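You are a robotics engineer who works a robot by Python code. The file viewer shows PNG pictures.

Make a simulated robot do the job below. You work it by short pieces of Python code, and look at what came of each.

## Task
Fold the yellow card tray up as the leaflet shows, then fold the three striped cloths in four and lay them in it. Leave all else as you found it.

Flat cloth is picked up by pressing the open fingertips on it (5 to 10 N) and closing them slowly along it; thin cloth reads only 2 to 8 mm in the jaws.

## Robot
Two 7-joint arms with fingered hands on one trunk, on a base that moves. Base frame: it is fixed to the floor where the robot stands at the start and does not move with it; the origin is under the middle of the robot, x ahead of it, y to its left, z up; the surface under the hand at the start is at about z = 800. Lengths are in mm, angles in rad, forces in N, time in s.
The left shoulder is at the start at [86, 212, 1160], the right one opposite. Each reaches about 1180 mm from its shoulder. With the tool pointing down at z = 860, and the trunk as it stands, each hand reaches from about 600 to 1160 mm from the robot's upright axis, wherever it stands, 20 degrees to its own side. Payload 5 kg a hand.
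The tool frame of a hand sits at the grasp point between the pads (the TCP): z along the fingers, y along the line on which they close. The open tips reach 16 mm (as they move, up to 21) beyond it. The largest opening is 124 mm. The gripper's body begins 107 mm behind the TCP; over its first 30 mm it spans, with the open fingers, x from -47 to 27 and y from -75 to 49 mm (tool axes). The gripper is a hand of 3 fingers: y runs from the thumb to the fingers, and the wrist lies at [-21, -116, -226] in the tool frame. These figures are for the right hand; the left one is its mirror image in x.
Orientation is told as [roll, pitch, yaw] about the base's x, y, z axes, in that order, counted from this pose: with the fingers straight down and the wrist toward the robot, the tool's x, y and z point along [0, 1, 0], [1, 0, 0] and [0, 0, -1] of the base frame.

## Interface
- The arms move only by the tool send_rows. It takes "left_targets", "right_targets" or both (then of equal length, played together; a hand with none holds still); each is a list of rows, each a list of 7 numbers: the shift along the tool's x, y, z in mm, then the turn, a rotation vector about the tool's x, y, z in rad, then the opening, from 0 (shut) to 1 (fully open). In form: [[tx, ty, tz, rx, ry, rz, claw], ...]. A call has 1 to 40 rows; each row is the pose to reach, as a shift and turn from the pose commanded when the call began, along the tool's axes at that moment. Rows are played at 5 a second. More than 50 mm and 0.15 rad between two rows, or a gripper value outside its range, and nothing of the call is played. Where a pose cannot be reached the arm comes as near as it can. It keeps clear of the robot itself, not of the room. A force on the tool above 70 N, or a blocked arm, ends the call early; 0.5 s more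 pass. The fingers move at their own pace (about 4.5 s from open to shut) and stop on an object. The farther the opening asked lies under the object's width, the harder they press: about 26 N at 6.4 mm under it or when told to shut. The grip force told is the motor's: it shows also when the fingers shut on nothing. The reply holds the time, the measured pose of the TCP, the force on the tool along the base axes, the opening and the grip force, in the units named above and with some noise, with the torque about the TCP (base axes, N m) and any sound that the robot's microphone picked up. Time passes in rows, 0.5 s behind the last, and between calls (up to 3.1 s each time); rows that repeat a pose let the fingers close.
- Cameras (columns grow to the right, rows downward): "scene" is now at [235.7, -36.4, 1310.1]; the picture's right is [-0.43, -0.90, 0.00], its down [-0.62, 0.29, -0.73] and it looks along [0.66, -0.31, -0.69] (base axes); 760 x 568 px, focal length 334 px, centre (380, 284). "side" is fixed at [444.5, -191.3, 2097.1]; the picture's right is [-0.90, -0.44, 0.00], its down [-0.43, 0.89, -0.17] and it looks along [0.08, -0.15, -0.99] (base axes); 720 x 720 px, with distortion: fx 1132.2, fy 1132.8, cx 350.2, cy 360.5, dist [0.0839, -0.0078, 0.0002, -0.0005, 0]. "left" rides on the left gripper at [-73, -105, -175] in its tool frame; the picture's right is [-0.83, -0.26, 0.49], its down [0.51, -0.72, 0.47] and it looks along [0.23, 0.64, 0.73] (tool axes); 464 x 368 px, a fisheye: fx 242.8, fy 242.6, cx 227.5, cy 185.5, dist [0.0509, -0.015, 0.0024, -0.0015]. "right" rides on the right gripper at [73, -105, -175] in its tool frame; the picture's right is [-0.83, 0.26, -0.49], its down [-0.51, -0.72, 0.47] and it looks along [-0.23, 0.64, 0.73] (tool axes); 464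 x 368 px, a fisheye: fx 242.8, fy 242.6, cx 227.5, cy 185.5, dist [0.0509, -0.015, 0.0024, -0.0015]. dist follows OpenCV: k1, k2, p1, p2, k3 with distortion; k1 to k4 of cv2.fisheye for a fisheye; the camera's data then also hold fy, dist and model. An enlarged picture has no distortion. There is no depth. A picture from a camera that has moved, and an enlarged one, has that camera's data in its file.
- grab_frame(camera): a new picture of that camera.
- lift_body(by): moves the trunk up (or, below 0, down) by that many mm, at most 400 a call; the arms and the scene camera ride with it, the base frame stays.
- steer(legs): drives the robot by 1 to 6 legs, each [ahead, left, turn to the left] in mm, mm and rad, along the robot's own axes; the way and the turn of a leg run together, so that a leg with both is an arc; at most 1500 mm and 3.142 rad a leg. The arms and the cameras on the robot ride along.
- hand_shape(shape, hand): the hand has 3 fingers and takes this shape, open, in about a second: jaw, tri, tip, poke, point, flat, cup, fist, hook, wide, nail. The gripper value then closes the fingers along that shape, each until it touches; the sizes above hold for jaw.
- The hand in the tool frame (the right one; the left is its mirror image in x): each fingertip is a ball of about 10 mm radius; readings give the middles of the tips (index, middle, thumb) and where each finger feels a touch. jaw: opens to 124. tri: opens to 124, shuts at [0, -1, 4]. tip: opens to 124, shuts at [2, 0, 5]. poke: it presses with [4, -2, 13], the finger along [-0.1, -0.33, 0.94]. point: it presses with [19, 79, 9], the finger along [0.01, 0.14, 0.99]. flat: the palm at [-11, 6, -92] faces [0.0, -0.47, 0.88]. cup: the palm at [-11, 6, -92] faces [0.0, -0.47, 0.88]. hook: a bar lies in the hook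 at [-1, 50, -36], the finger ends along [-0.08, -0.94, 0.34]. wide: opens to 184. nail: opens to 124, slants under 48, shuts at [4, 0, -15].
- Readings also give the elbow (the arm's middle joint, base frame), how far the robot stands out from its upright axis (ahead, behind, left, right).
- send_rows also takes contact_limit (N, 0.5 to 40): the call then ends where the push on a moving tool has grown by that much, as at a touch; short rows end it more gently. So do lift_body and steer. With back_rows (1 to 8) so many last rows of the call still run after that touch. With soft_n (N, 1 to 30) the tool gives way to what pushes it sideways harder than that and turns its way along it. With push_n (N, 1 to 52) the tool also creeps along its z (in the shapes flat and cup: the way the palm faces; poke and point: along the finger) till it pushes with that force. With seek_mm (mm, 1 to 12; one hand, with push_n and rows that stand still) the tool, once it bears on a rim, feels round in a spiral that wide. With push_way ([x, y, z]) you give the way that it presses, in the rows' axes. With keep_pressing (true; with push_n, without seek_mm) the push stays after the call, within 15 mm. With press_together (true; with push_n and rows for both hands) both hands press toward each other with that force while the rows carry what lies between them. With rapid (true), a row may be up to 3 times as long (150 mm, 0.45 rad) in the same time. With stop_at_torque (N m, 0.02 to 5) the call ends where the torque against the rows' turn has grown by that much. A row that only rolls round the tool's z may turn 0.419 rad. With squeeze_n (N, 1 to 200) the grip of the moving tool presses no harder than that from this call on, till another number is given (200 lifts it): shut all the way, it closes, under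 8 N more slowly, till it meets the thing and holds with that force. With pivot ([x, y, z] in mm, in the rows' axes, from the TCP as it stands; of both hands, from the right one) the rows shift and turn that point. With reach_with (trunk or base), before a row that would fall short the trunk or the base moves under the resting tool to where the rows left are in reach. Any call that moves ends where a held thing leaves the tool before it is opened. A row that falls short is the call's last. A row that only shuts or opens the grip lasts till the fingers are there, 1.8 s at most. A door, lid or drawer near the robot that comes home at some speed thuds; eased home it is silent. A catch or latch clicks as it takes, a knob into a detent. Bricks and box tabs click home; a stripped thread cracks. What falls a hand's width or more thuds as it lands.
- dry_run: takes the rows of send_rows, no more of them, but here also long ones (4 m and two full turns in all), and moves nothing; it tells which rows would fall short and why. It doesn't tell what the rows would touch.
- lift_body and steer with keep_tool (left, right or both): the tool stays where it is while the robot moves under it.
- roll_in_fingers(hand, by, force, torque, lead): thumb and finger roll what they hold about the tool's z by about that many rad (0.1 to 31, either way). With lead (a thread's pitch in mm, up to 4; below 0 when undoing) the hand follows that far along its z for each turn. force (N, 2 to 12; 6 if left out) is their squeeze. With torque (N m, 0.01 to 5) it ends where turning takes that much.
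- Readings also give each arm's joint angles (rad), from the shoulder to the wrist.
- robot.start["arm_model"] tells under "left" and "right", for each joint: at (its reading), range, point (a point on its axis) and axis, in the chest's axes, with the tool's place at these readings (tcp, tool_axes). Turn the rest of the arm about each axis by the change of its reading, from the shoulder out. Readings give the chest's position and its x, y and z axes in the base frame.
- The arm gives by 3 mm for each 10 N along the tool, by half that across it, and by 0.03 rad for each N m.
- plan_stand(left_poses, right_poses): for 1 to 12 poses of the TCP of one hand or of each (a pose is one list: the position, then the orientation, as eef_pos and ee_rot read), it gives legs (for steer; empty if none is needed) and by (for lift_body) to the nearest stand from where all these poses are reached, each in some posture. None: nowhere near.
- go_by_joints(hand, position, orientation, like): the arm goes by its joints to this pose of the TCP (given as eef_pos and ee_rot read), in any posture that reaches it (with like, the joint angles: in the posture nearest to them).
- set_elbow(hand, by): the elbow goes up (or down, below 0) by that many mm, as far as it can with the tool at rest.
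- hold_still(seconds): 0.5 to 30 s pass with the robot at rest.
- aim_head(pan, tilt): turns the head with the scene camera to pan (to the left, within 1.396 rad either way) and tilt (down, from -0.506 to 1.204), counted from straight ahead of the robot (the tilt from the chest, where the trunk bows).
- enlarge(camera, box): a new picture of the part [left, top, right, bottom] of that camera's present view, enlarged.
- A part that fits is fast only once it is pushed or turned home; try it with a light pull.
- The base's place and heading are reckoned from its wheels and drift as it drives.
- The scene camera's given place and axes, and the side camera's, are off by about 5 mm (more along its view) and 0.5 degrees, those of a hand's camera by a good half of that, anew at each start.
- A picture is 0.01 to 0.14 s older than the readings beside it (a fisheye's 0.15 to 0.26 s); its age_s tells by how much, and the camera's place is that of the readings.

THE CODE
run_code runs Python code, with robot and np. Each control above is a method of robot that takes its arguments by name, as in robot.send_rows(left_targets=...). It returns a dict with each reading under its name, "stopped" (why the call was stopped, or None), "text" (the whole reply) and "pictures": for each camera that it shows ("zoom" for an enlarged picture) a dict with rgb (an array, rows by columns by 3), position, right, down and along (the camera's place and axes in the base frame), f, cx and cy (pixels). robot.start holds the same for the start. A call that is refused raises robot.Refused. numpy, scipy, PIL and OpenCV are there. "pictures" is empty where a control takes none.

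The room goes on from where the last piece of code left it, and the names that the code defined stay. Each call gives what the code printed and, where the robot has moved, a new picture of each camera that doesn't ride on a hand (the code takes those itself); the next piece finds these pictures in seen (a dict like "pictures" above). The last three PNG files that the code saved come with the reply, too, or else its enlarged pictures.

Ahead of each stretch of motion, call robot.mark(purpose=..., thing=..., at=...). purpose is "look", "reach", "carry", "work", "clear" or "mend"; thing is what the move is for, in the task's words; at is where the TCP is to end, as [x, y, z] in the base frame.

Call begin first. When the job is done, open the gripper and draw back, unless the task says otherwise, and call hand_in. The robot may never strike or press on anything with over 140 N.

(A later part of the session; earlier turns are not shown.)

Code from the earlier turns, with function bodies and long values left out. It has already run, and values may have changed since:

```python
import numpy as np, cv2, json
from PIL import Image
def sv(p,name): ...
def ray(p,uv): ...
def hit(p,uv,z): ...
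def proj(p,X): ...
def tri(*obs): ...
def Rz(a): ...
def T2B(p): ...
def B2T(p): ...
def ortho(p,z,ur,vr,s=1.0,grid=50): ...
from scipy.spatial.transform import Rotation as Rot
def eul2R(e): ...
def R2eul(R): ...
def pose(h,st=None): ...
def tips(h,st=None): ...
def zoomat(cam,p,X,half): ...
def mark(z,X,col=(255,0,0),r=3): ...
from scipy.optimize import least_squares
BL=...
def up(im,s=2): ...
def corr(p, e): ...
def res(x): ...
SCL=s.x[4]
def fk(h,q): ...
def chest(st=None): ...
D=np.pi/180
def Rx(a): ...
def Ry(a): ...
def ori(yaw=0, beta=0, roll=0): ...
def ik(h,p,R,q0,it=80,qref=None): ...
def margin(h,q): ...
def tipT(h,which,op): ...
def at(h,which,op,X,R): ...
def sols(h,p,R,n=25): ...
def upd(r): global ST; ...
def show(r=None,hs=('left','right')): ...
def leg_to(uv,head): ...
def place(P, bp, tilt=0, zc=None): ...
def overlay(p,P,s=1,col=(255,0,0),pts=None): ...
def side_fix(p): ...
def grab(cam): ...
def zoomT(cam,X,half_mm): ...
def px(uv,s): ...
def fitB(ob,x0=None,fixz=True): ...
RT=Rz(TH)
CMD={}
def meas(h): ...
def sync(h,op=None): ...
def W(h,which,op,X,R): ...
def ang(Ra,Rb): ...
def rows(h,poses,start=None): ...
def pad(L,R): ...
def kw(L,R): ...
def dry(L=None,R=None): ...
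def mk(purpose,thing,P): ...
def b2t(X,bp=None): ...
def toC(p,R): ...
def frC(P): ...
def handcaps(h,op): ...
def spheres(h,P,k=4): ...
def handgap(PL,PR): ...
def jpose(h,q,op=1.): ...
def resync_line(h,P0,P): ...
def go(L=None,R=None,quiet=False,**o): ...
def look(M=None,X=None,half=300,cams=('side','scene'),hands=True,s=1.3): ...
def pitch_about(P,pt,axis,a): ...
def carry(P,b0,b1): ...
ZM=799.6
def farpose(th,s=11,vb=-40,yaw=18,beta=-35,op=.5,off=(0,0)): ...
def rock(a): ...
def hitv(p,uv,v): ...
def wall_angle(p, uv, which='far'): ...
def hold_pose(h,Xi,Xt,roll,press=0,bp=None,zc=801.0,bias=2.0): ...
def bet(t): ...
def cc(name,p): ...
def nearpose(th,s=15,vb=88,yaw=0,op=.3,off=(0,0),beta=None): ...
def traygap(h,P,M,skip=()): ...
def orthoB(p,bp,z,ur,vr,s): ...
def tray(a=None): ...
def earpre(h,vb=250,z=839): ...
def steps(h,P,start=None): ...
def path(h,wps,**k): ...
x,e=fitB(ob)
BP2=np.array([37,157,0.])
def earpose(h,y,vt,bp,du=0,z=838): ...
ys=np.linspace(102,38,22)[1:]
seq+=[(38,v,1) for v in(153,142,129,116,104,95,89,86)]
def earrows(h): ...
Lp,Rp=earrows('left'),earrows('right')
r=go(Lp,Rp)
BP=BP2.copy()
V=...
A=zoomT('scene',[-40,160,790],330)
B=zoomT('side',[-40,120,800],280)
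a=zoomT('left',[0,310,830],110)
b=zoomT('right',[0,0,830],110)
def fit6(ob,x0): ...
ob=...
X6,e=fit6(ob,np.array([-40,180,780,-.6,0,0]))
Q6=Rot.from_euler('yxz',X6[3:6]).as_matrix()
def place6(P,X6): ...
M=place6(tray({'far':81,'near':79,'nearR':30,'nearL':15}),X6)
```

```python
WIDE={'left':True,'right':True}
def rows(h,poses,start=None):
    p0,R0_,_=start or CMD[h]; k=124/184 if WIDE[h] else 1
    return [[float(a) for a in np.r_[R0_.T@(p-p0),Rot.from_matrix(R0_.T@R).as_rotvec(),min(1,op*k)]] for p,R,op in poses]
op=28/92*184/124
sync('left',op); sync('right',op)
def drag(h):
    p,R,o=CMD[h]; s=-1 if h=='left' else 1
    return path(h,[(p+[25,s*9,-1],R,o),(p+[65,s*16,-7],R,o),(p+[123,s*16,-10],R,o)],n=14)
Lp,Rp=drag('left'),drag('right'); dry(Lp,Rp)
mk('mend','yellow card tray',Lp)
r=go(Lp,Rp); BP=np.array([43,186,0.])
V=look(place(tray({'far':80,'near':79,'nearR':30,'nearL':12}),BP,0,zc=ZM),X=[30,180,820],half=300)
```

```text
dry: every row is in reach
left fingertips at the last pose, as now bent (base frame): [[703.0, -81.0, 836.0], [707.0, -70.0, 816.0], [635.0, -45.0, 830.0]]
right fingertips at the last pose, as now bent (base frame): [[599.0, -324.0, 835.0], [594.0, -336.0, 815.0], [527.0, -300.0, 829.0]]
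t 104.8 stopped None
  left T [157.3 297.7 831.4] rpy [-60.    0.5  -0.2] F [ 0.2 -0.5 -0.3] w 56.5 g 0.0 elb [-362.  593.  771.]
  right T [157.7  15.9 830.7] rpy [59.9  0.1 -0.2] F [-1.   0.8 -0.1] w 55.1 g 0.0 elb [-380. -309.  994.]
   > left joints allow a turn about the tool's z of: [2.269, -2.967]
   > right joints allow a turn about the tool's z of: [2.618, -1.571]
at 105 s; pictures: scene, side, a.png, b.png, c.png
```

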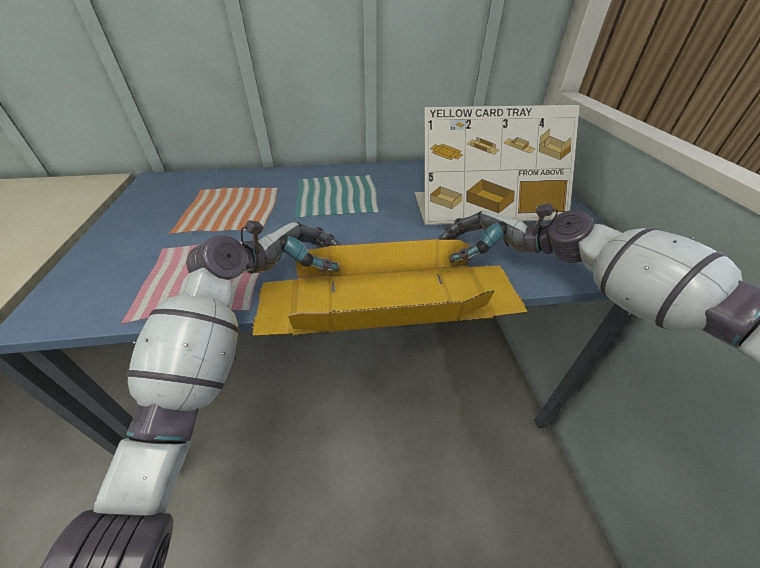

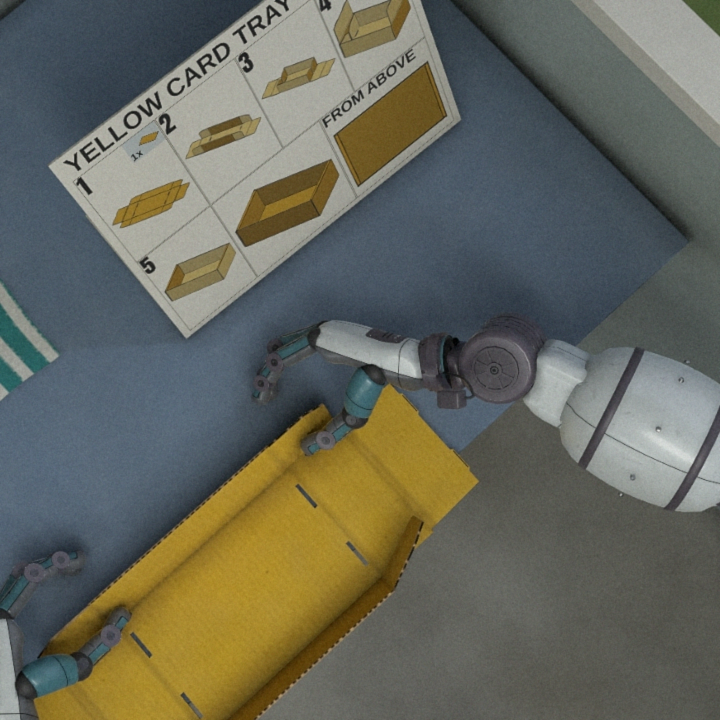

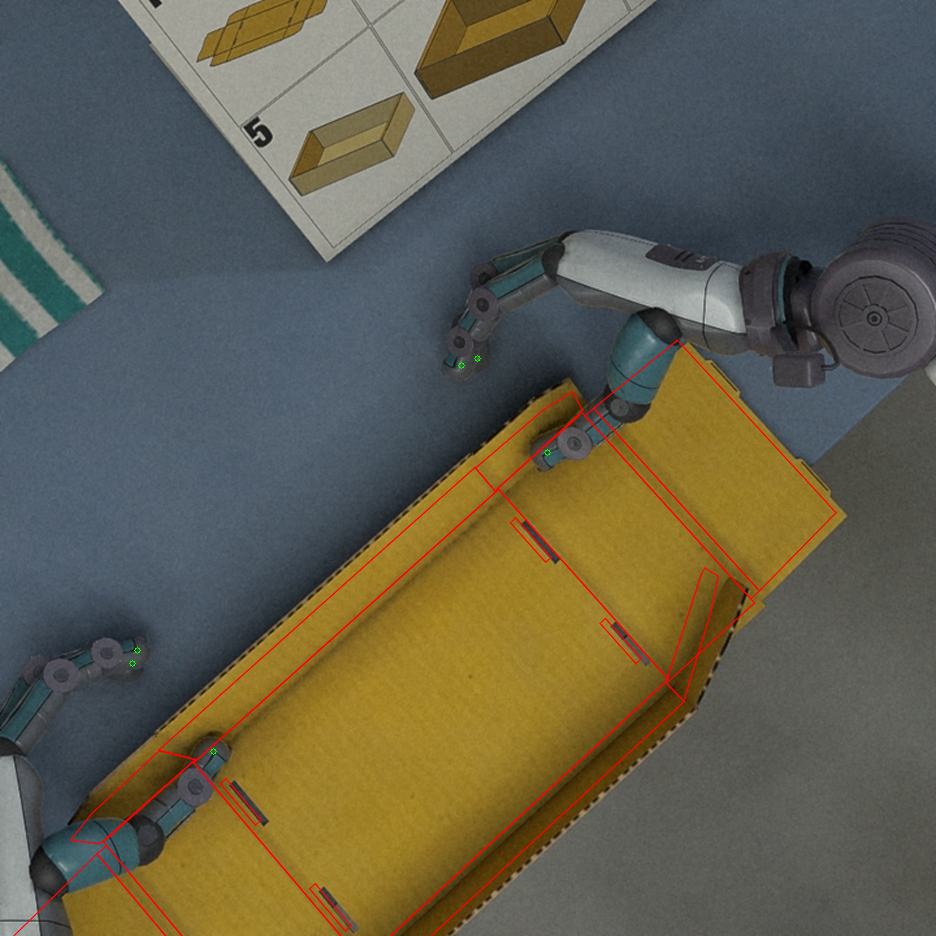

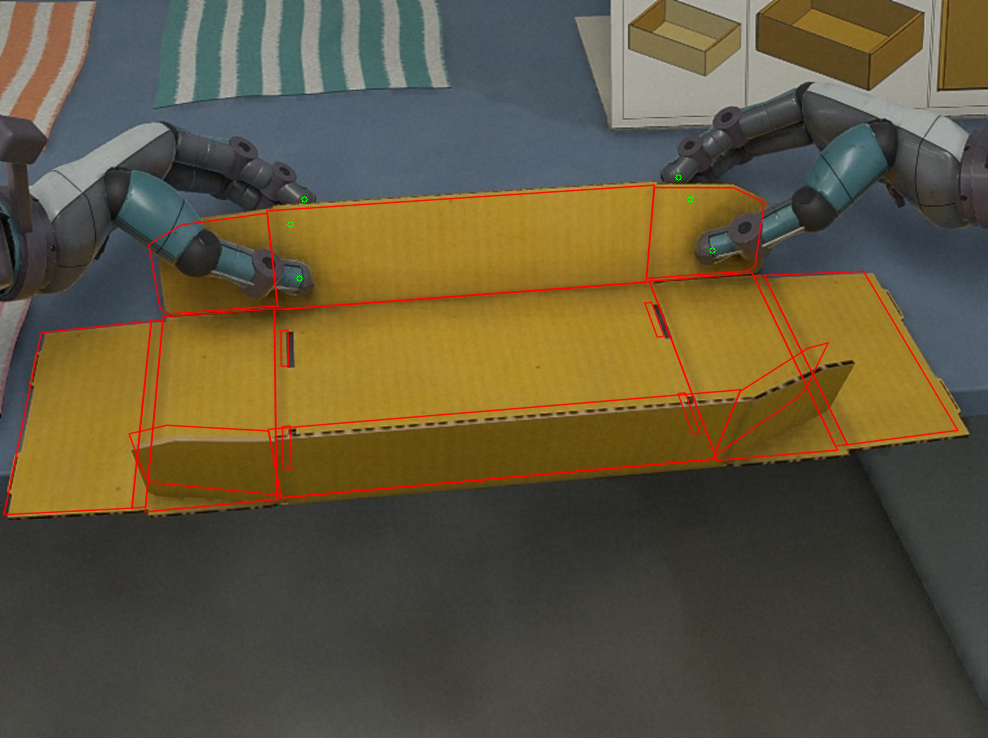

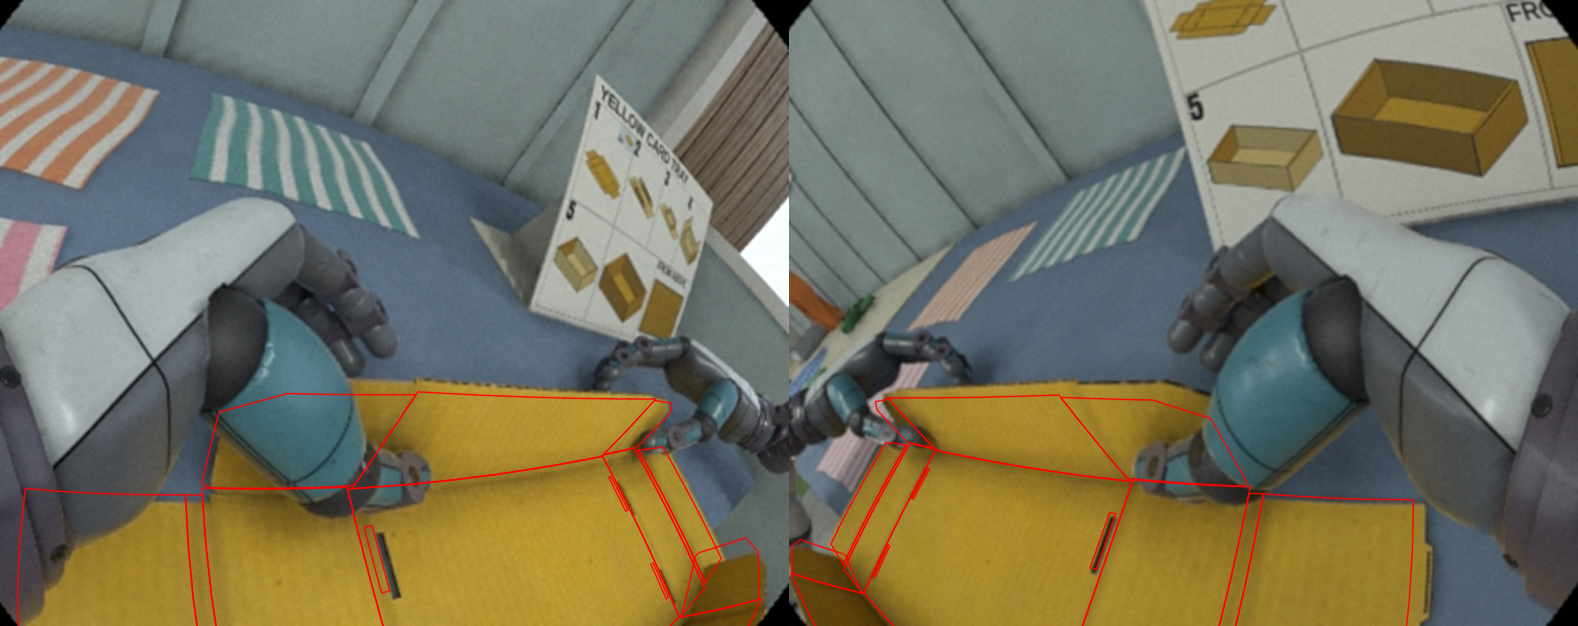

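```python
def tipT(h,which,op):
    sx=1 if h=='right' else -1; z=4.2+1.1*np.sin(np.pi*min(op,1))
    if which=='thumb': return np.array([0,-11-61*op,z-1.2])
    if which=='index': return np.array([8.7*sx,10+61*op,z])
    if which=='middle': return np.array([-15.5*sx,10+62*op,z])
    if which=='fingers': return np.array([-3.5*sx,10+61.5*op,z])
    return np.zeros(3)
ob=[(V['side'],k,px(uv,1.3)) for k,uv in {'R slot far':(539,541),'R slot near':(631,643),'L slot far':(249,803),'L slot near':(339,909),'R inner near':(846,515)}.items()]
x,e=fitB(ob); BP=x[:3]; print(BP*[1,1,1/D],e,wall_angle(V['side'],px((330,578),1.3)),wall_angle(V['side'],px((560,835),1.3),'near'))
def hold2(h,vi,op=.73,ub=12,press=0,roll=9,yaw=86):
    s=1 if h=='right' else -1
    R=ori(s*yaw+BP[2]/D,-0.5,-s*roll)
    return (b2t([ub,vi,801+10-press])-R@tipT(h,'index',op),R,op)
HR=hold2('right',10,press=-2); HRp=hold2('right',10,press=6.5)
p,R,o=CMD['right']
Rp=path('right',[(p+[-14,-14,22],R,.5),(p+[-45,-12,85],ori(14,0,46),.6),(HR[0]+[0,-45,125],ori(62,0,6),.73),(HR[0]+[0,0,50],HR[1],.73),HR],v=32,w=.125)+[((HR[0]+HRp[0])/2,HR[1],.73),HRp]
o=CMD['left'][2]; YC=38.
def earL(uc,vt,z=838): 
    R=ori(BP[2]/D,0,-60); return (b2t([uc,vt,z])-R@[0,0,4.5],R,o)
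p,R,_=CMD['left']
Lp=path('left',[(p+[-10,10,3],R,o),earL(88,165,838),earL(70,186,838)],v=16)
M=place(tray({'far':78,'near':77,'nearR':25,'nearL':10}),BP,zc=ZM)
print([traygap('right',P,M) for P in Rp]); print([traygap('left',P,M) for P in Lp]); Lp,Rp=pad(Lp,Rp); print(min(handgap(a,b)[0] for a,b in zip(Lp,Rp)))
dry(Lp,Rp);
```

```text
[ 38.  182.2  -0.1] 0.33424713560311753 68.75 76.5
[(-1.6, 'thumb', 'farR'), (12.4, 'thumb', 'farR'), (30.5, 'thumb', 'farR'), (27.0, 'middle', 'farR'), (29.4, 'middle', 'farR'), (30.2, 'middle', 'farR'), (31.6, 'middle', 'farR'), (33.9, 'middle', 'farR'), (36.3, 'middle', 'far'), (38.9, 'middle', 'far'), (43.8, 'middle', 'far'), (48.8, 'middle', 'far'), (53.6, 'middle', 'far'), (58.0, 'middle', 'far'), (61.6, 'middle', 'far'), (63.8, 'middle', 'far'), (60.3, 'middle', 'far'), (53.5, 'middle', 'far'), (47.9, 'middle', 'far'), (45.5, 'middle', 'far'), (32.0, 'index', 'floor'), (10.2, 'index', 'floor'), (-1.6, 'index', 'floor'), (-5.9, 'index', 'floor'), (-10.1, 'index', 'floor')]
[(-4.9, 'thumb', 'farL'), (2.6, 'thumb', 'farL'), (9.8, 'thumb', 'farL'), (16.8, 'thumb', 'farL'), (19.4, 'index', 'farL'), (11.8, 'index', 'farL'), (4.7, 'index', 'farL'), (0.9, 'index', 'farL')]
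133.8
dry: every row is in reach
left fingertips at the last pose, as now bent (base frame): [[687.0, 6.0, 845.0], [691.0, 17.0, 825.0], [618.0, 43.0, 839.0]]
right fingertips at the last pose, as now bent (base frame): [[524.0, -128.0, 805.0], [545.0, -139.0, 809.0], [496.0, -200.0, 808.0]]
at 105 s; pictures: scene, side
```

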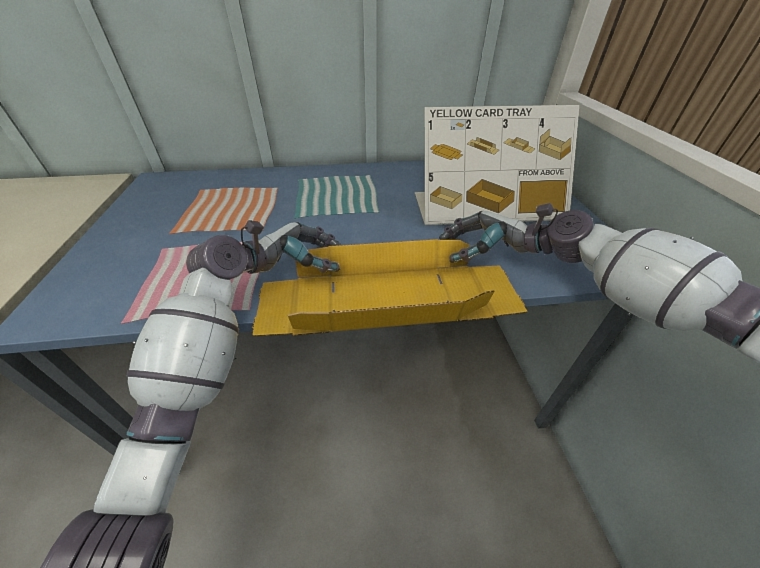

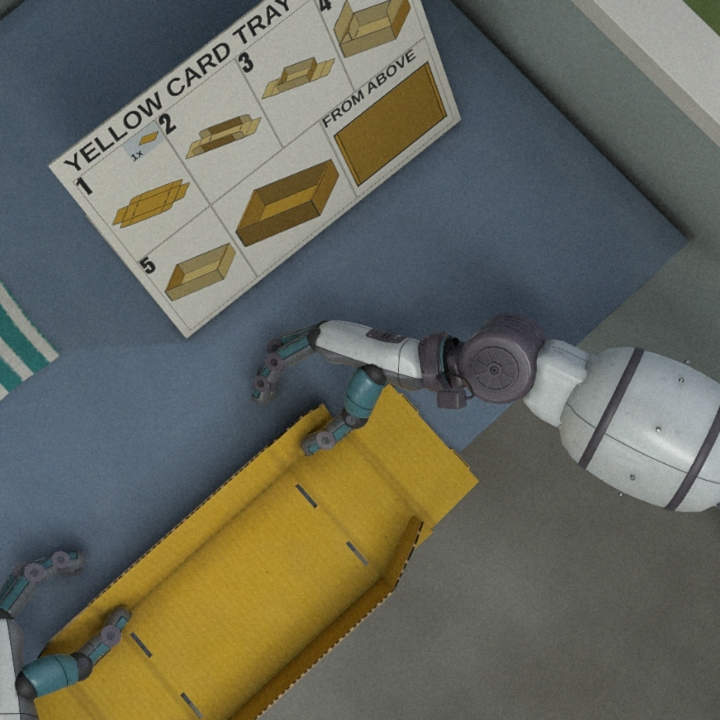

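```python
p,R,_=CMD['left']
Lp=path('left',[(p+[-10,10,3],R,o),earL(92,165,838),earL(80,186,838)],n=12)
mk('reach','floor of the tray',Rp)
r=go(Lp,Rp); print(r['right_fingertips'],np.array(r['right_wrist_torque'])@RT)
V=look(place(tray({'far':78,'near':77,'nearR':25,'nearL':10}),BP,0,zc=ZM),X=[30,230,820],half=260)
```

```text
t 110.8 stopped None
  left T [117.9 372.3 839.8] rpy [-60.1  -0.1  -0.1] F [ 0.1 -0.4 -0.6] w 56.5 g 0.0 elb [-401.  642.  763.]
  right T [ 53.3 138.2 816.8] rpy [-9.1 -0.5 85.8] F [-0.9 -2.3  9.7] w 88.7 g 0.0 elb [-305. -267. 1036.]
   > right_touch: [[12.7, 59.3, 15.5], -, [5.2, -62.7, 14.8]]
   > left joints allow a turn about the tool's z of: [3.142, -2.793]
   > right joints allow a turn about the tool's z of: [3.316, -2.443]
[[7.3, 54.2, 5.6], [-15.9, 55.2, 5.0], [-0.1, -55.3, 4.0]] [ 0.5  0.  -0. ]
at 111 s; pictures: scene, side, a.png, b.png, c.png
```

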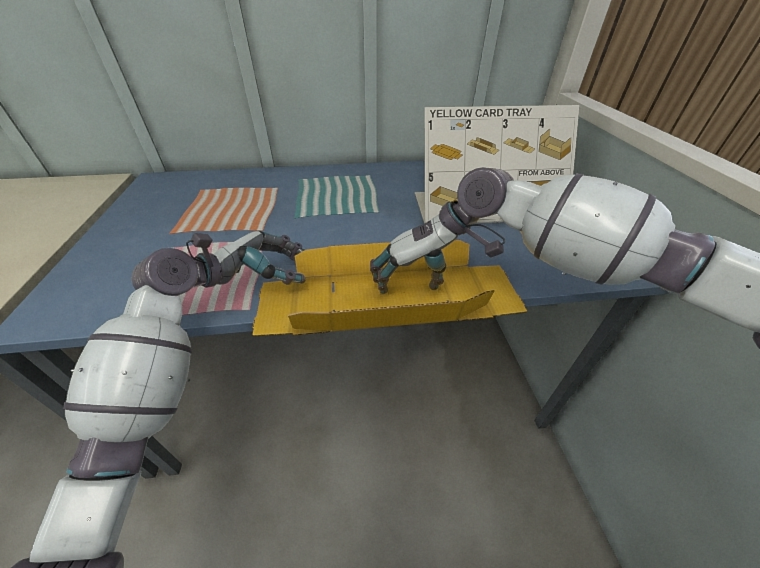

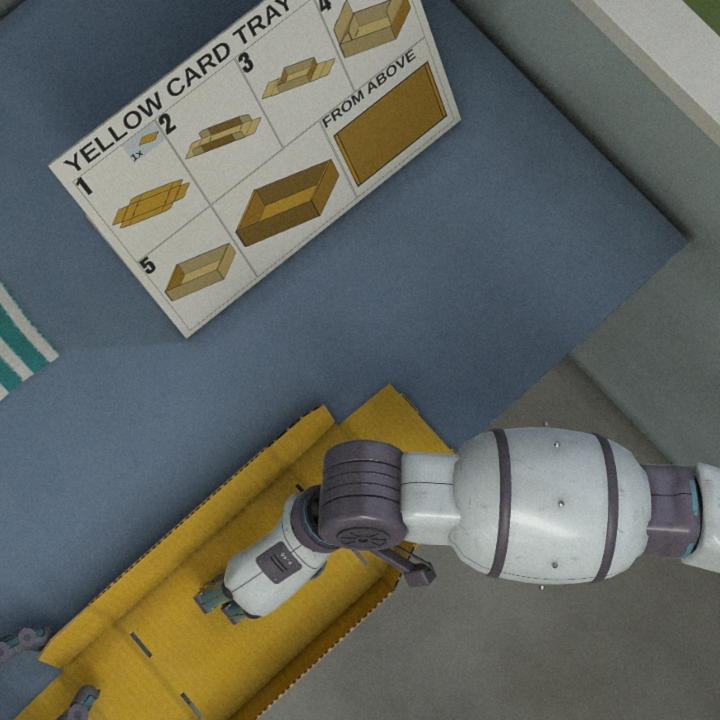

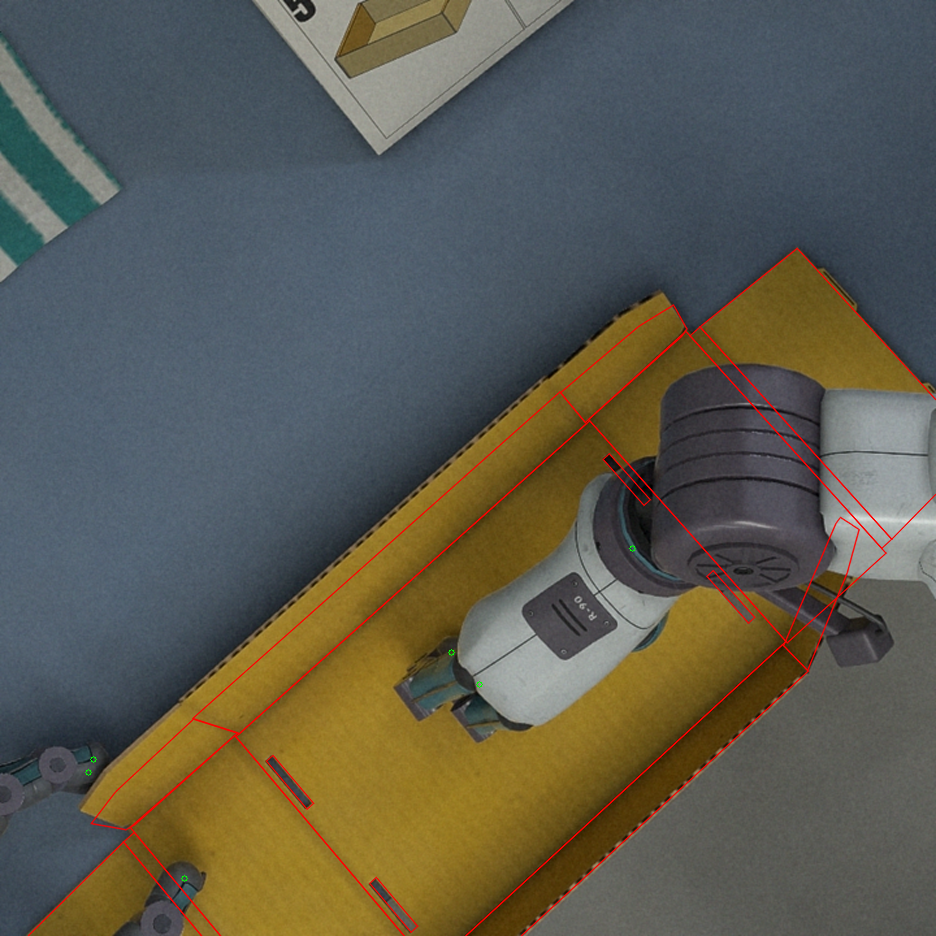

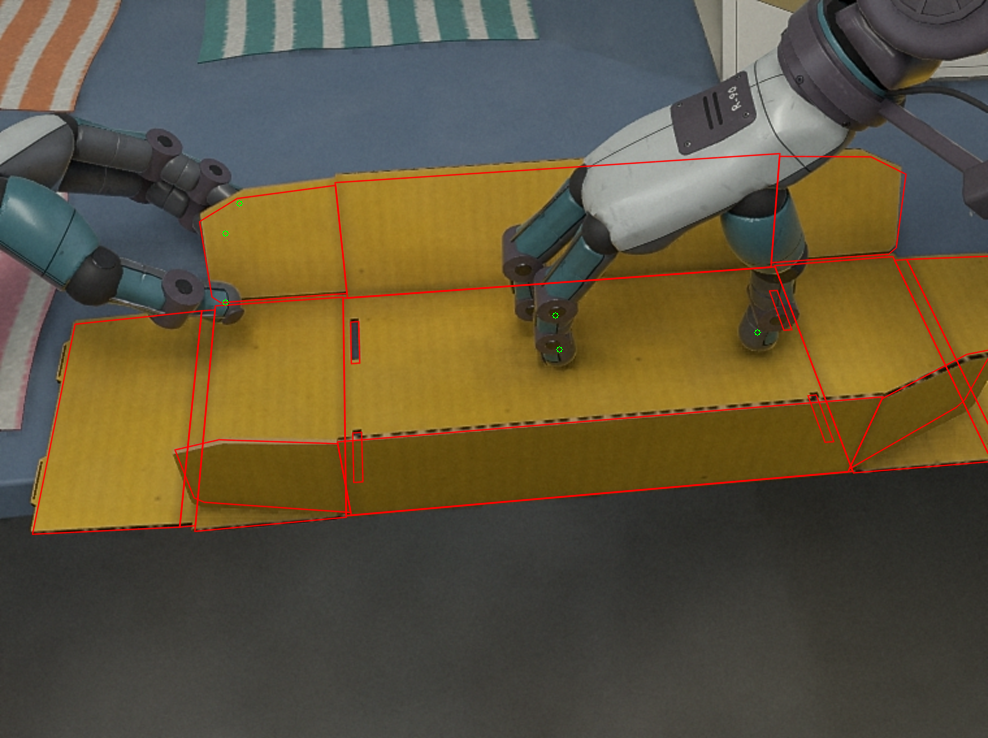

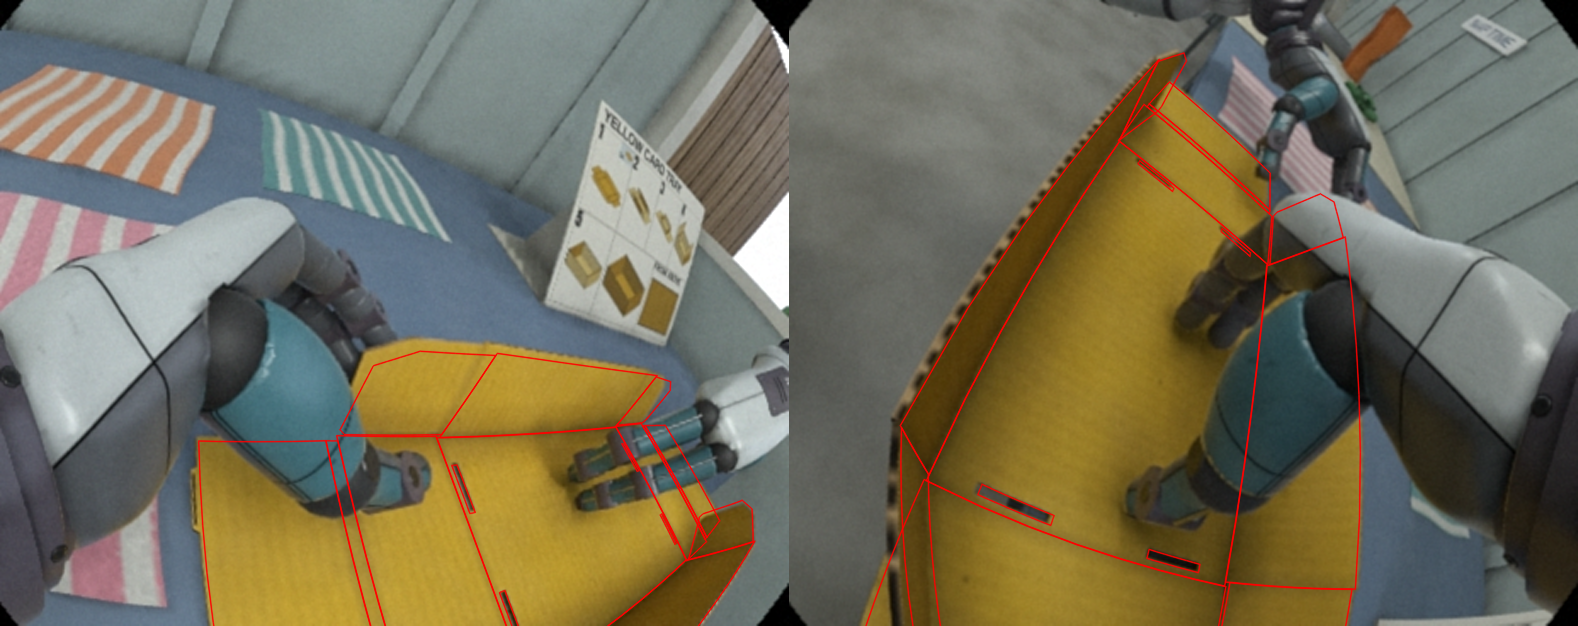

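```python
print(wall_angle(V['side'],px((330,560),1.3)))
o=.59
s1=path('left',[earL(*a) for a in((56,188),(38,186),(20,180),(4,168),(-4,150),(-4,130),(-1,108),(3,88))],v=15)
s2=path('left',[earL(*a) for a in((0,120),(0,160),(-4,196),(-22,220),(-45,219),(-54,202))],v=26,start=s1[-1],ease=(1,0))
s3=path('left',[earL(*a) for a in((-50,189),(-35,186),(-17,180),(-3,168),(4,150),(4,130),(1,108),(-2,86))],v=15,start=s2[-1],ease=(0,1))
Lp=s1+s2+s3; print(len(Lp),min(handgap(P,CMD['right'])[0] for P in Lp))
p,R,oo=CMD['right']; Rp=[(p-[0,0,1],R,oo),(p-[0,0,2],R,oo)]
mk('work','left ears of the tray',Lp)
r=go(Lp,Rp)
V=look(place(tray({'far':72,'near':74,'nearR':25,'nearL':135,'farL':135}),BP,0,zc=ZM),X=[30,230,820],half=220)
```

```text
66.0
33 31.1
t 117.9 stopped None
  left T [ 35.8 273.3 840.7] rpy [-60.1  -0.1  -0.1] F [ 0.1  0.1 -0.3] w 72.2 g 0.1 elb [-449.  605.  728.]
  right T [ 53.5 138.  816.9] rpy [-9.2 -0.5 85.8] F [-0.9 -2.3 12.5] w 86.7 g 1.2 elb [-305. -267. 1036.]
   > left_touch: [[-14.0, 49.0, 16.6], -, [-5.4, -51.7, 15.1]]
   > right_touch: [[13.0, 56.8, 15.5], -, [4.8, -60.4, 15.4]]
   > left joints allow a turn about the tool's z of: [3.491, -2.269]
   > right joints allow a turn about the tool's z of: [3.316, -2.443]
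at 118 s; pictures: scene, side, a.png, b.png, c.png
```

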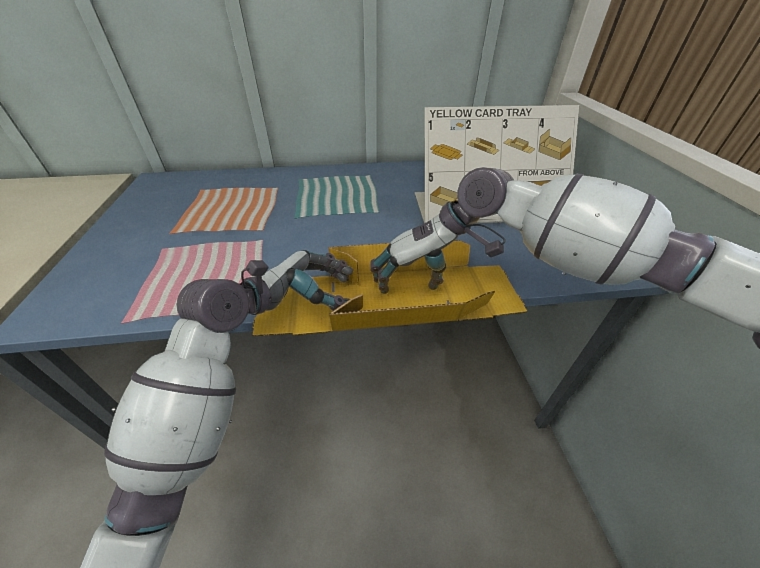

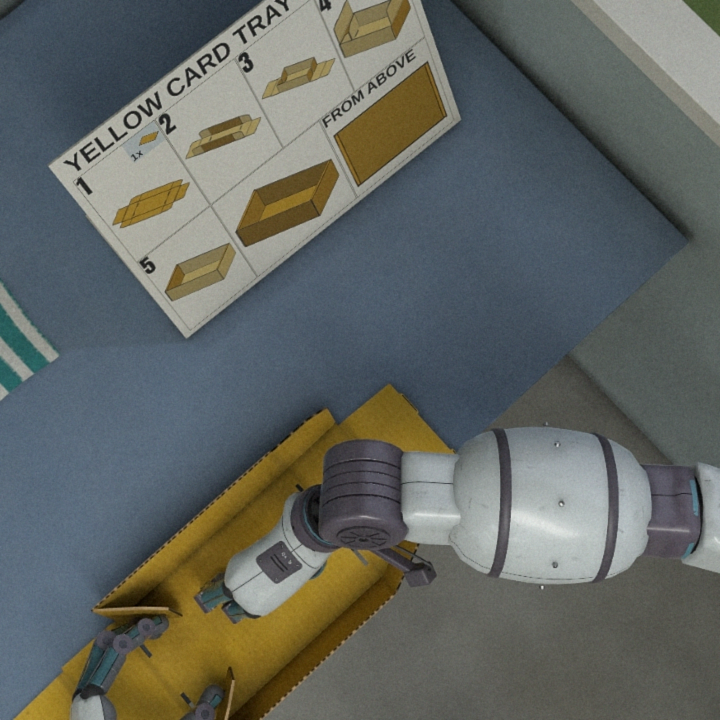

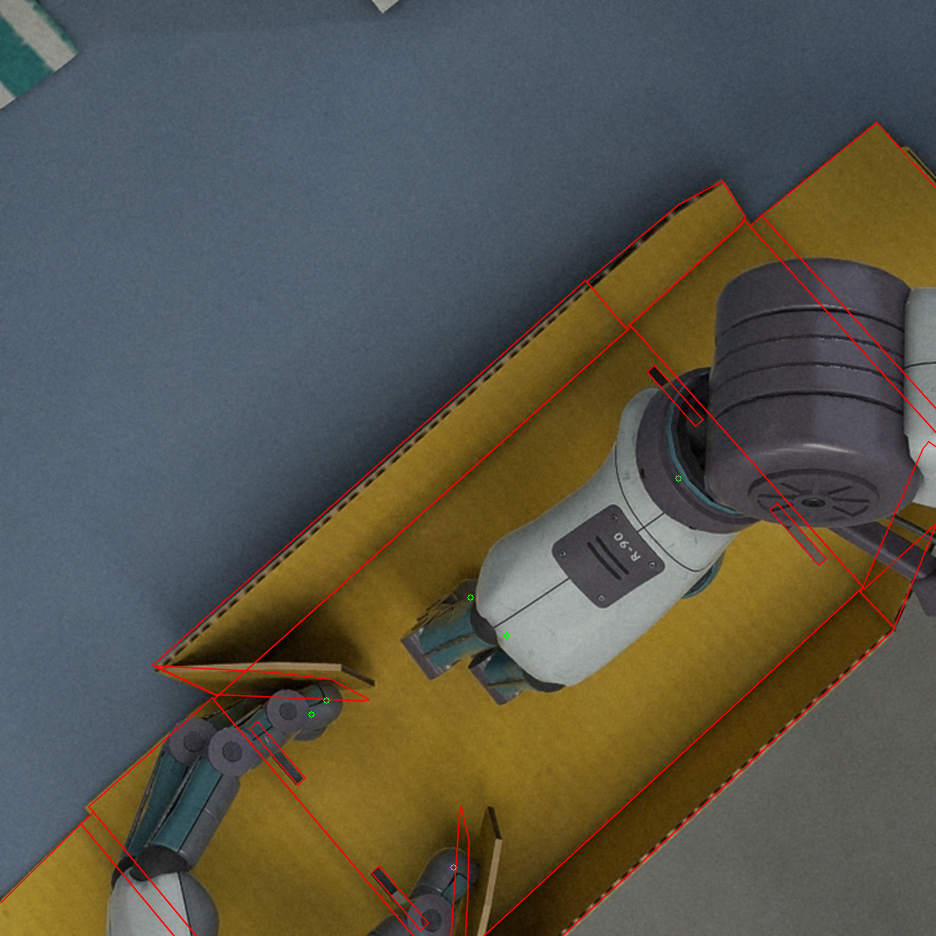

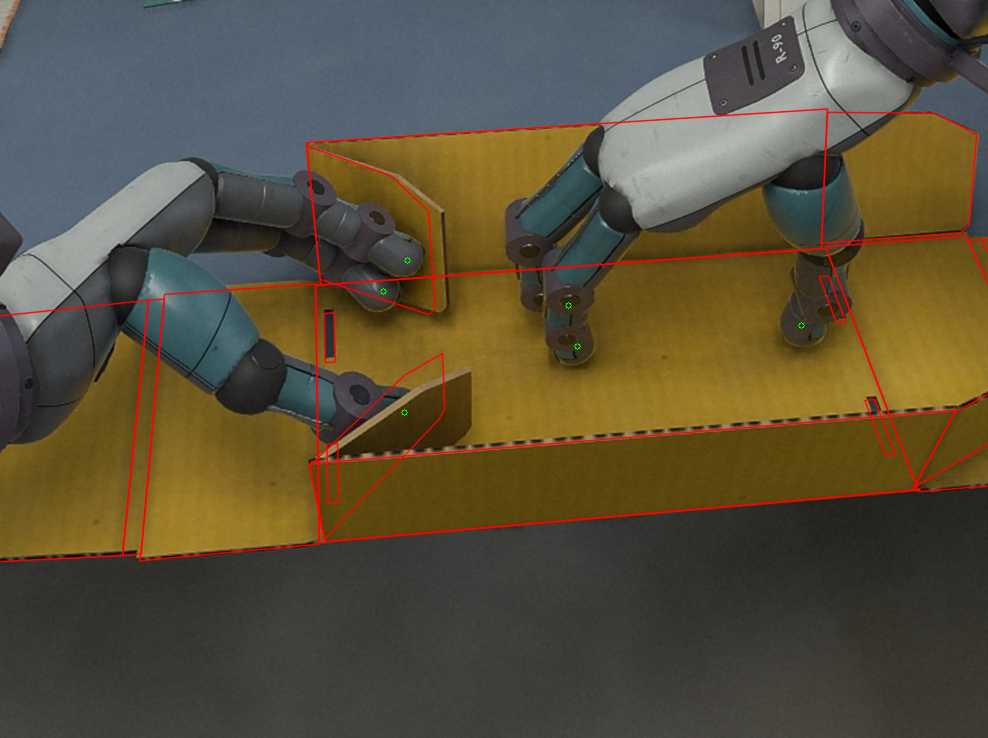

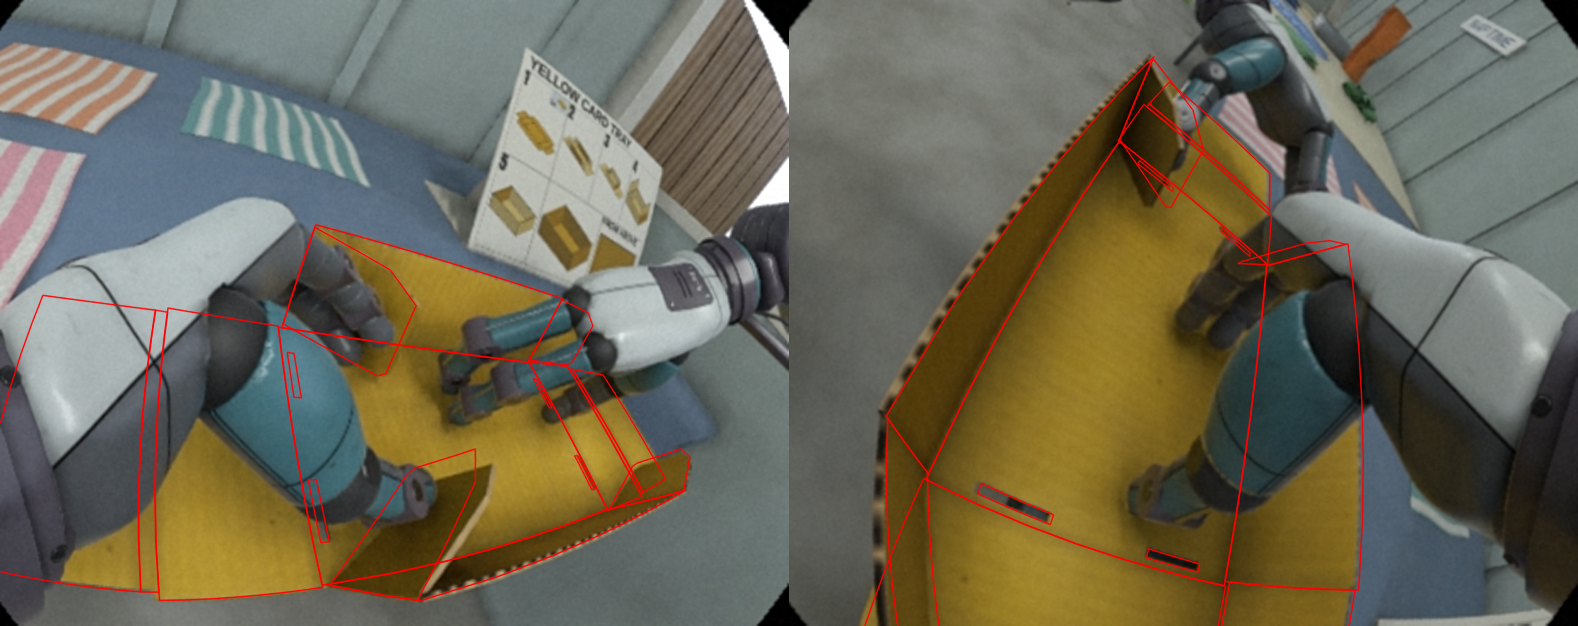

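```python
Lp=path('left',[earL(0,125),earL(0,165,842),earL(0,185,856)],v=24)
mk('clear','left ears of the tray',Lp)
r=go(Lp)
V=look(place(tray({'far':72,'near':74,'nearR':25,'nearL':90,'farL':90}),BP,0,zc=ZM),X=[30,230,820],half=220)
```

```text
t 119.8 stopped None
  left T [ 38.1 371.2 858. ] rpy [-60.1  -0.1  -0.1] F [ 0.1 -0.6 -0.5] w 73.9 g 0.1 elb [-459.  663.  744.]
  right T [ 53.6 137.9 816.9] rpy [-9.2 -0.5 85.8] F [-1.  -2.  13.1] w 86.7 g 0.5 elb [-305. -267. 1036.]
   > right_touch: [[13.1, 57.2, 14.3], -, [5.4, -60.5, 14.4]]
   > left joints allow a turn about the tool's z of: [3.491, -2.443]
at 120 s; pictures: scene, side, a.png, b.png, c.png
```

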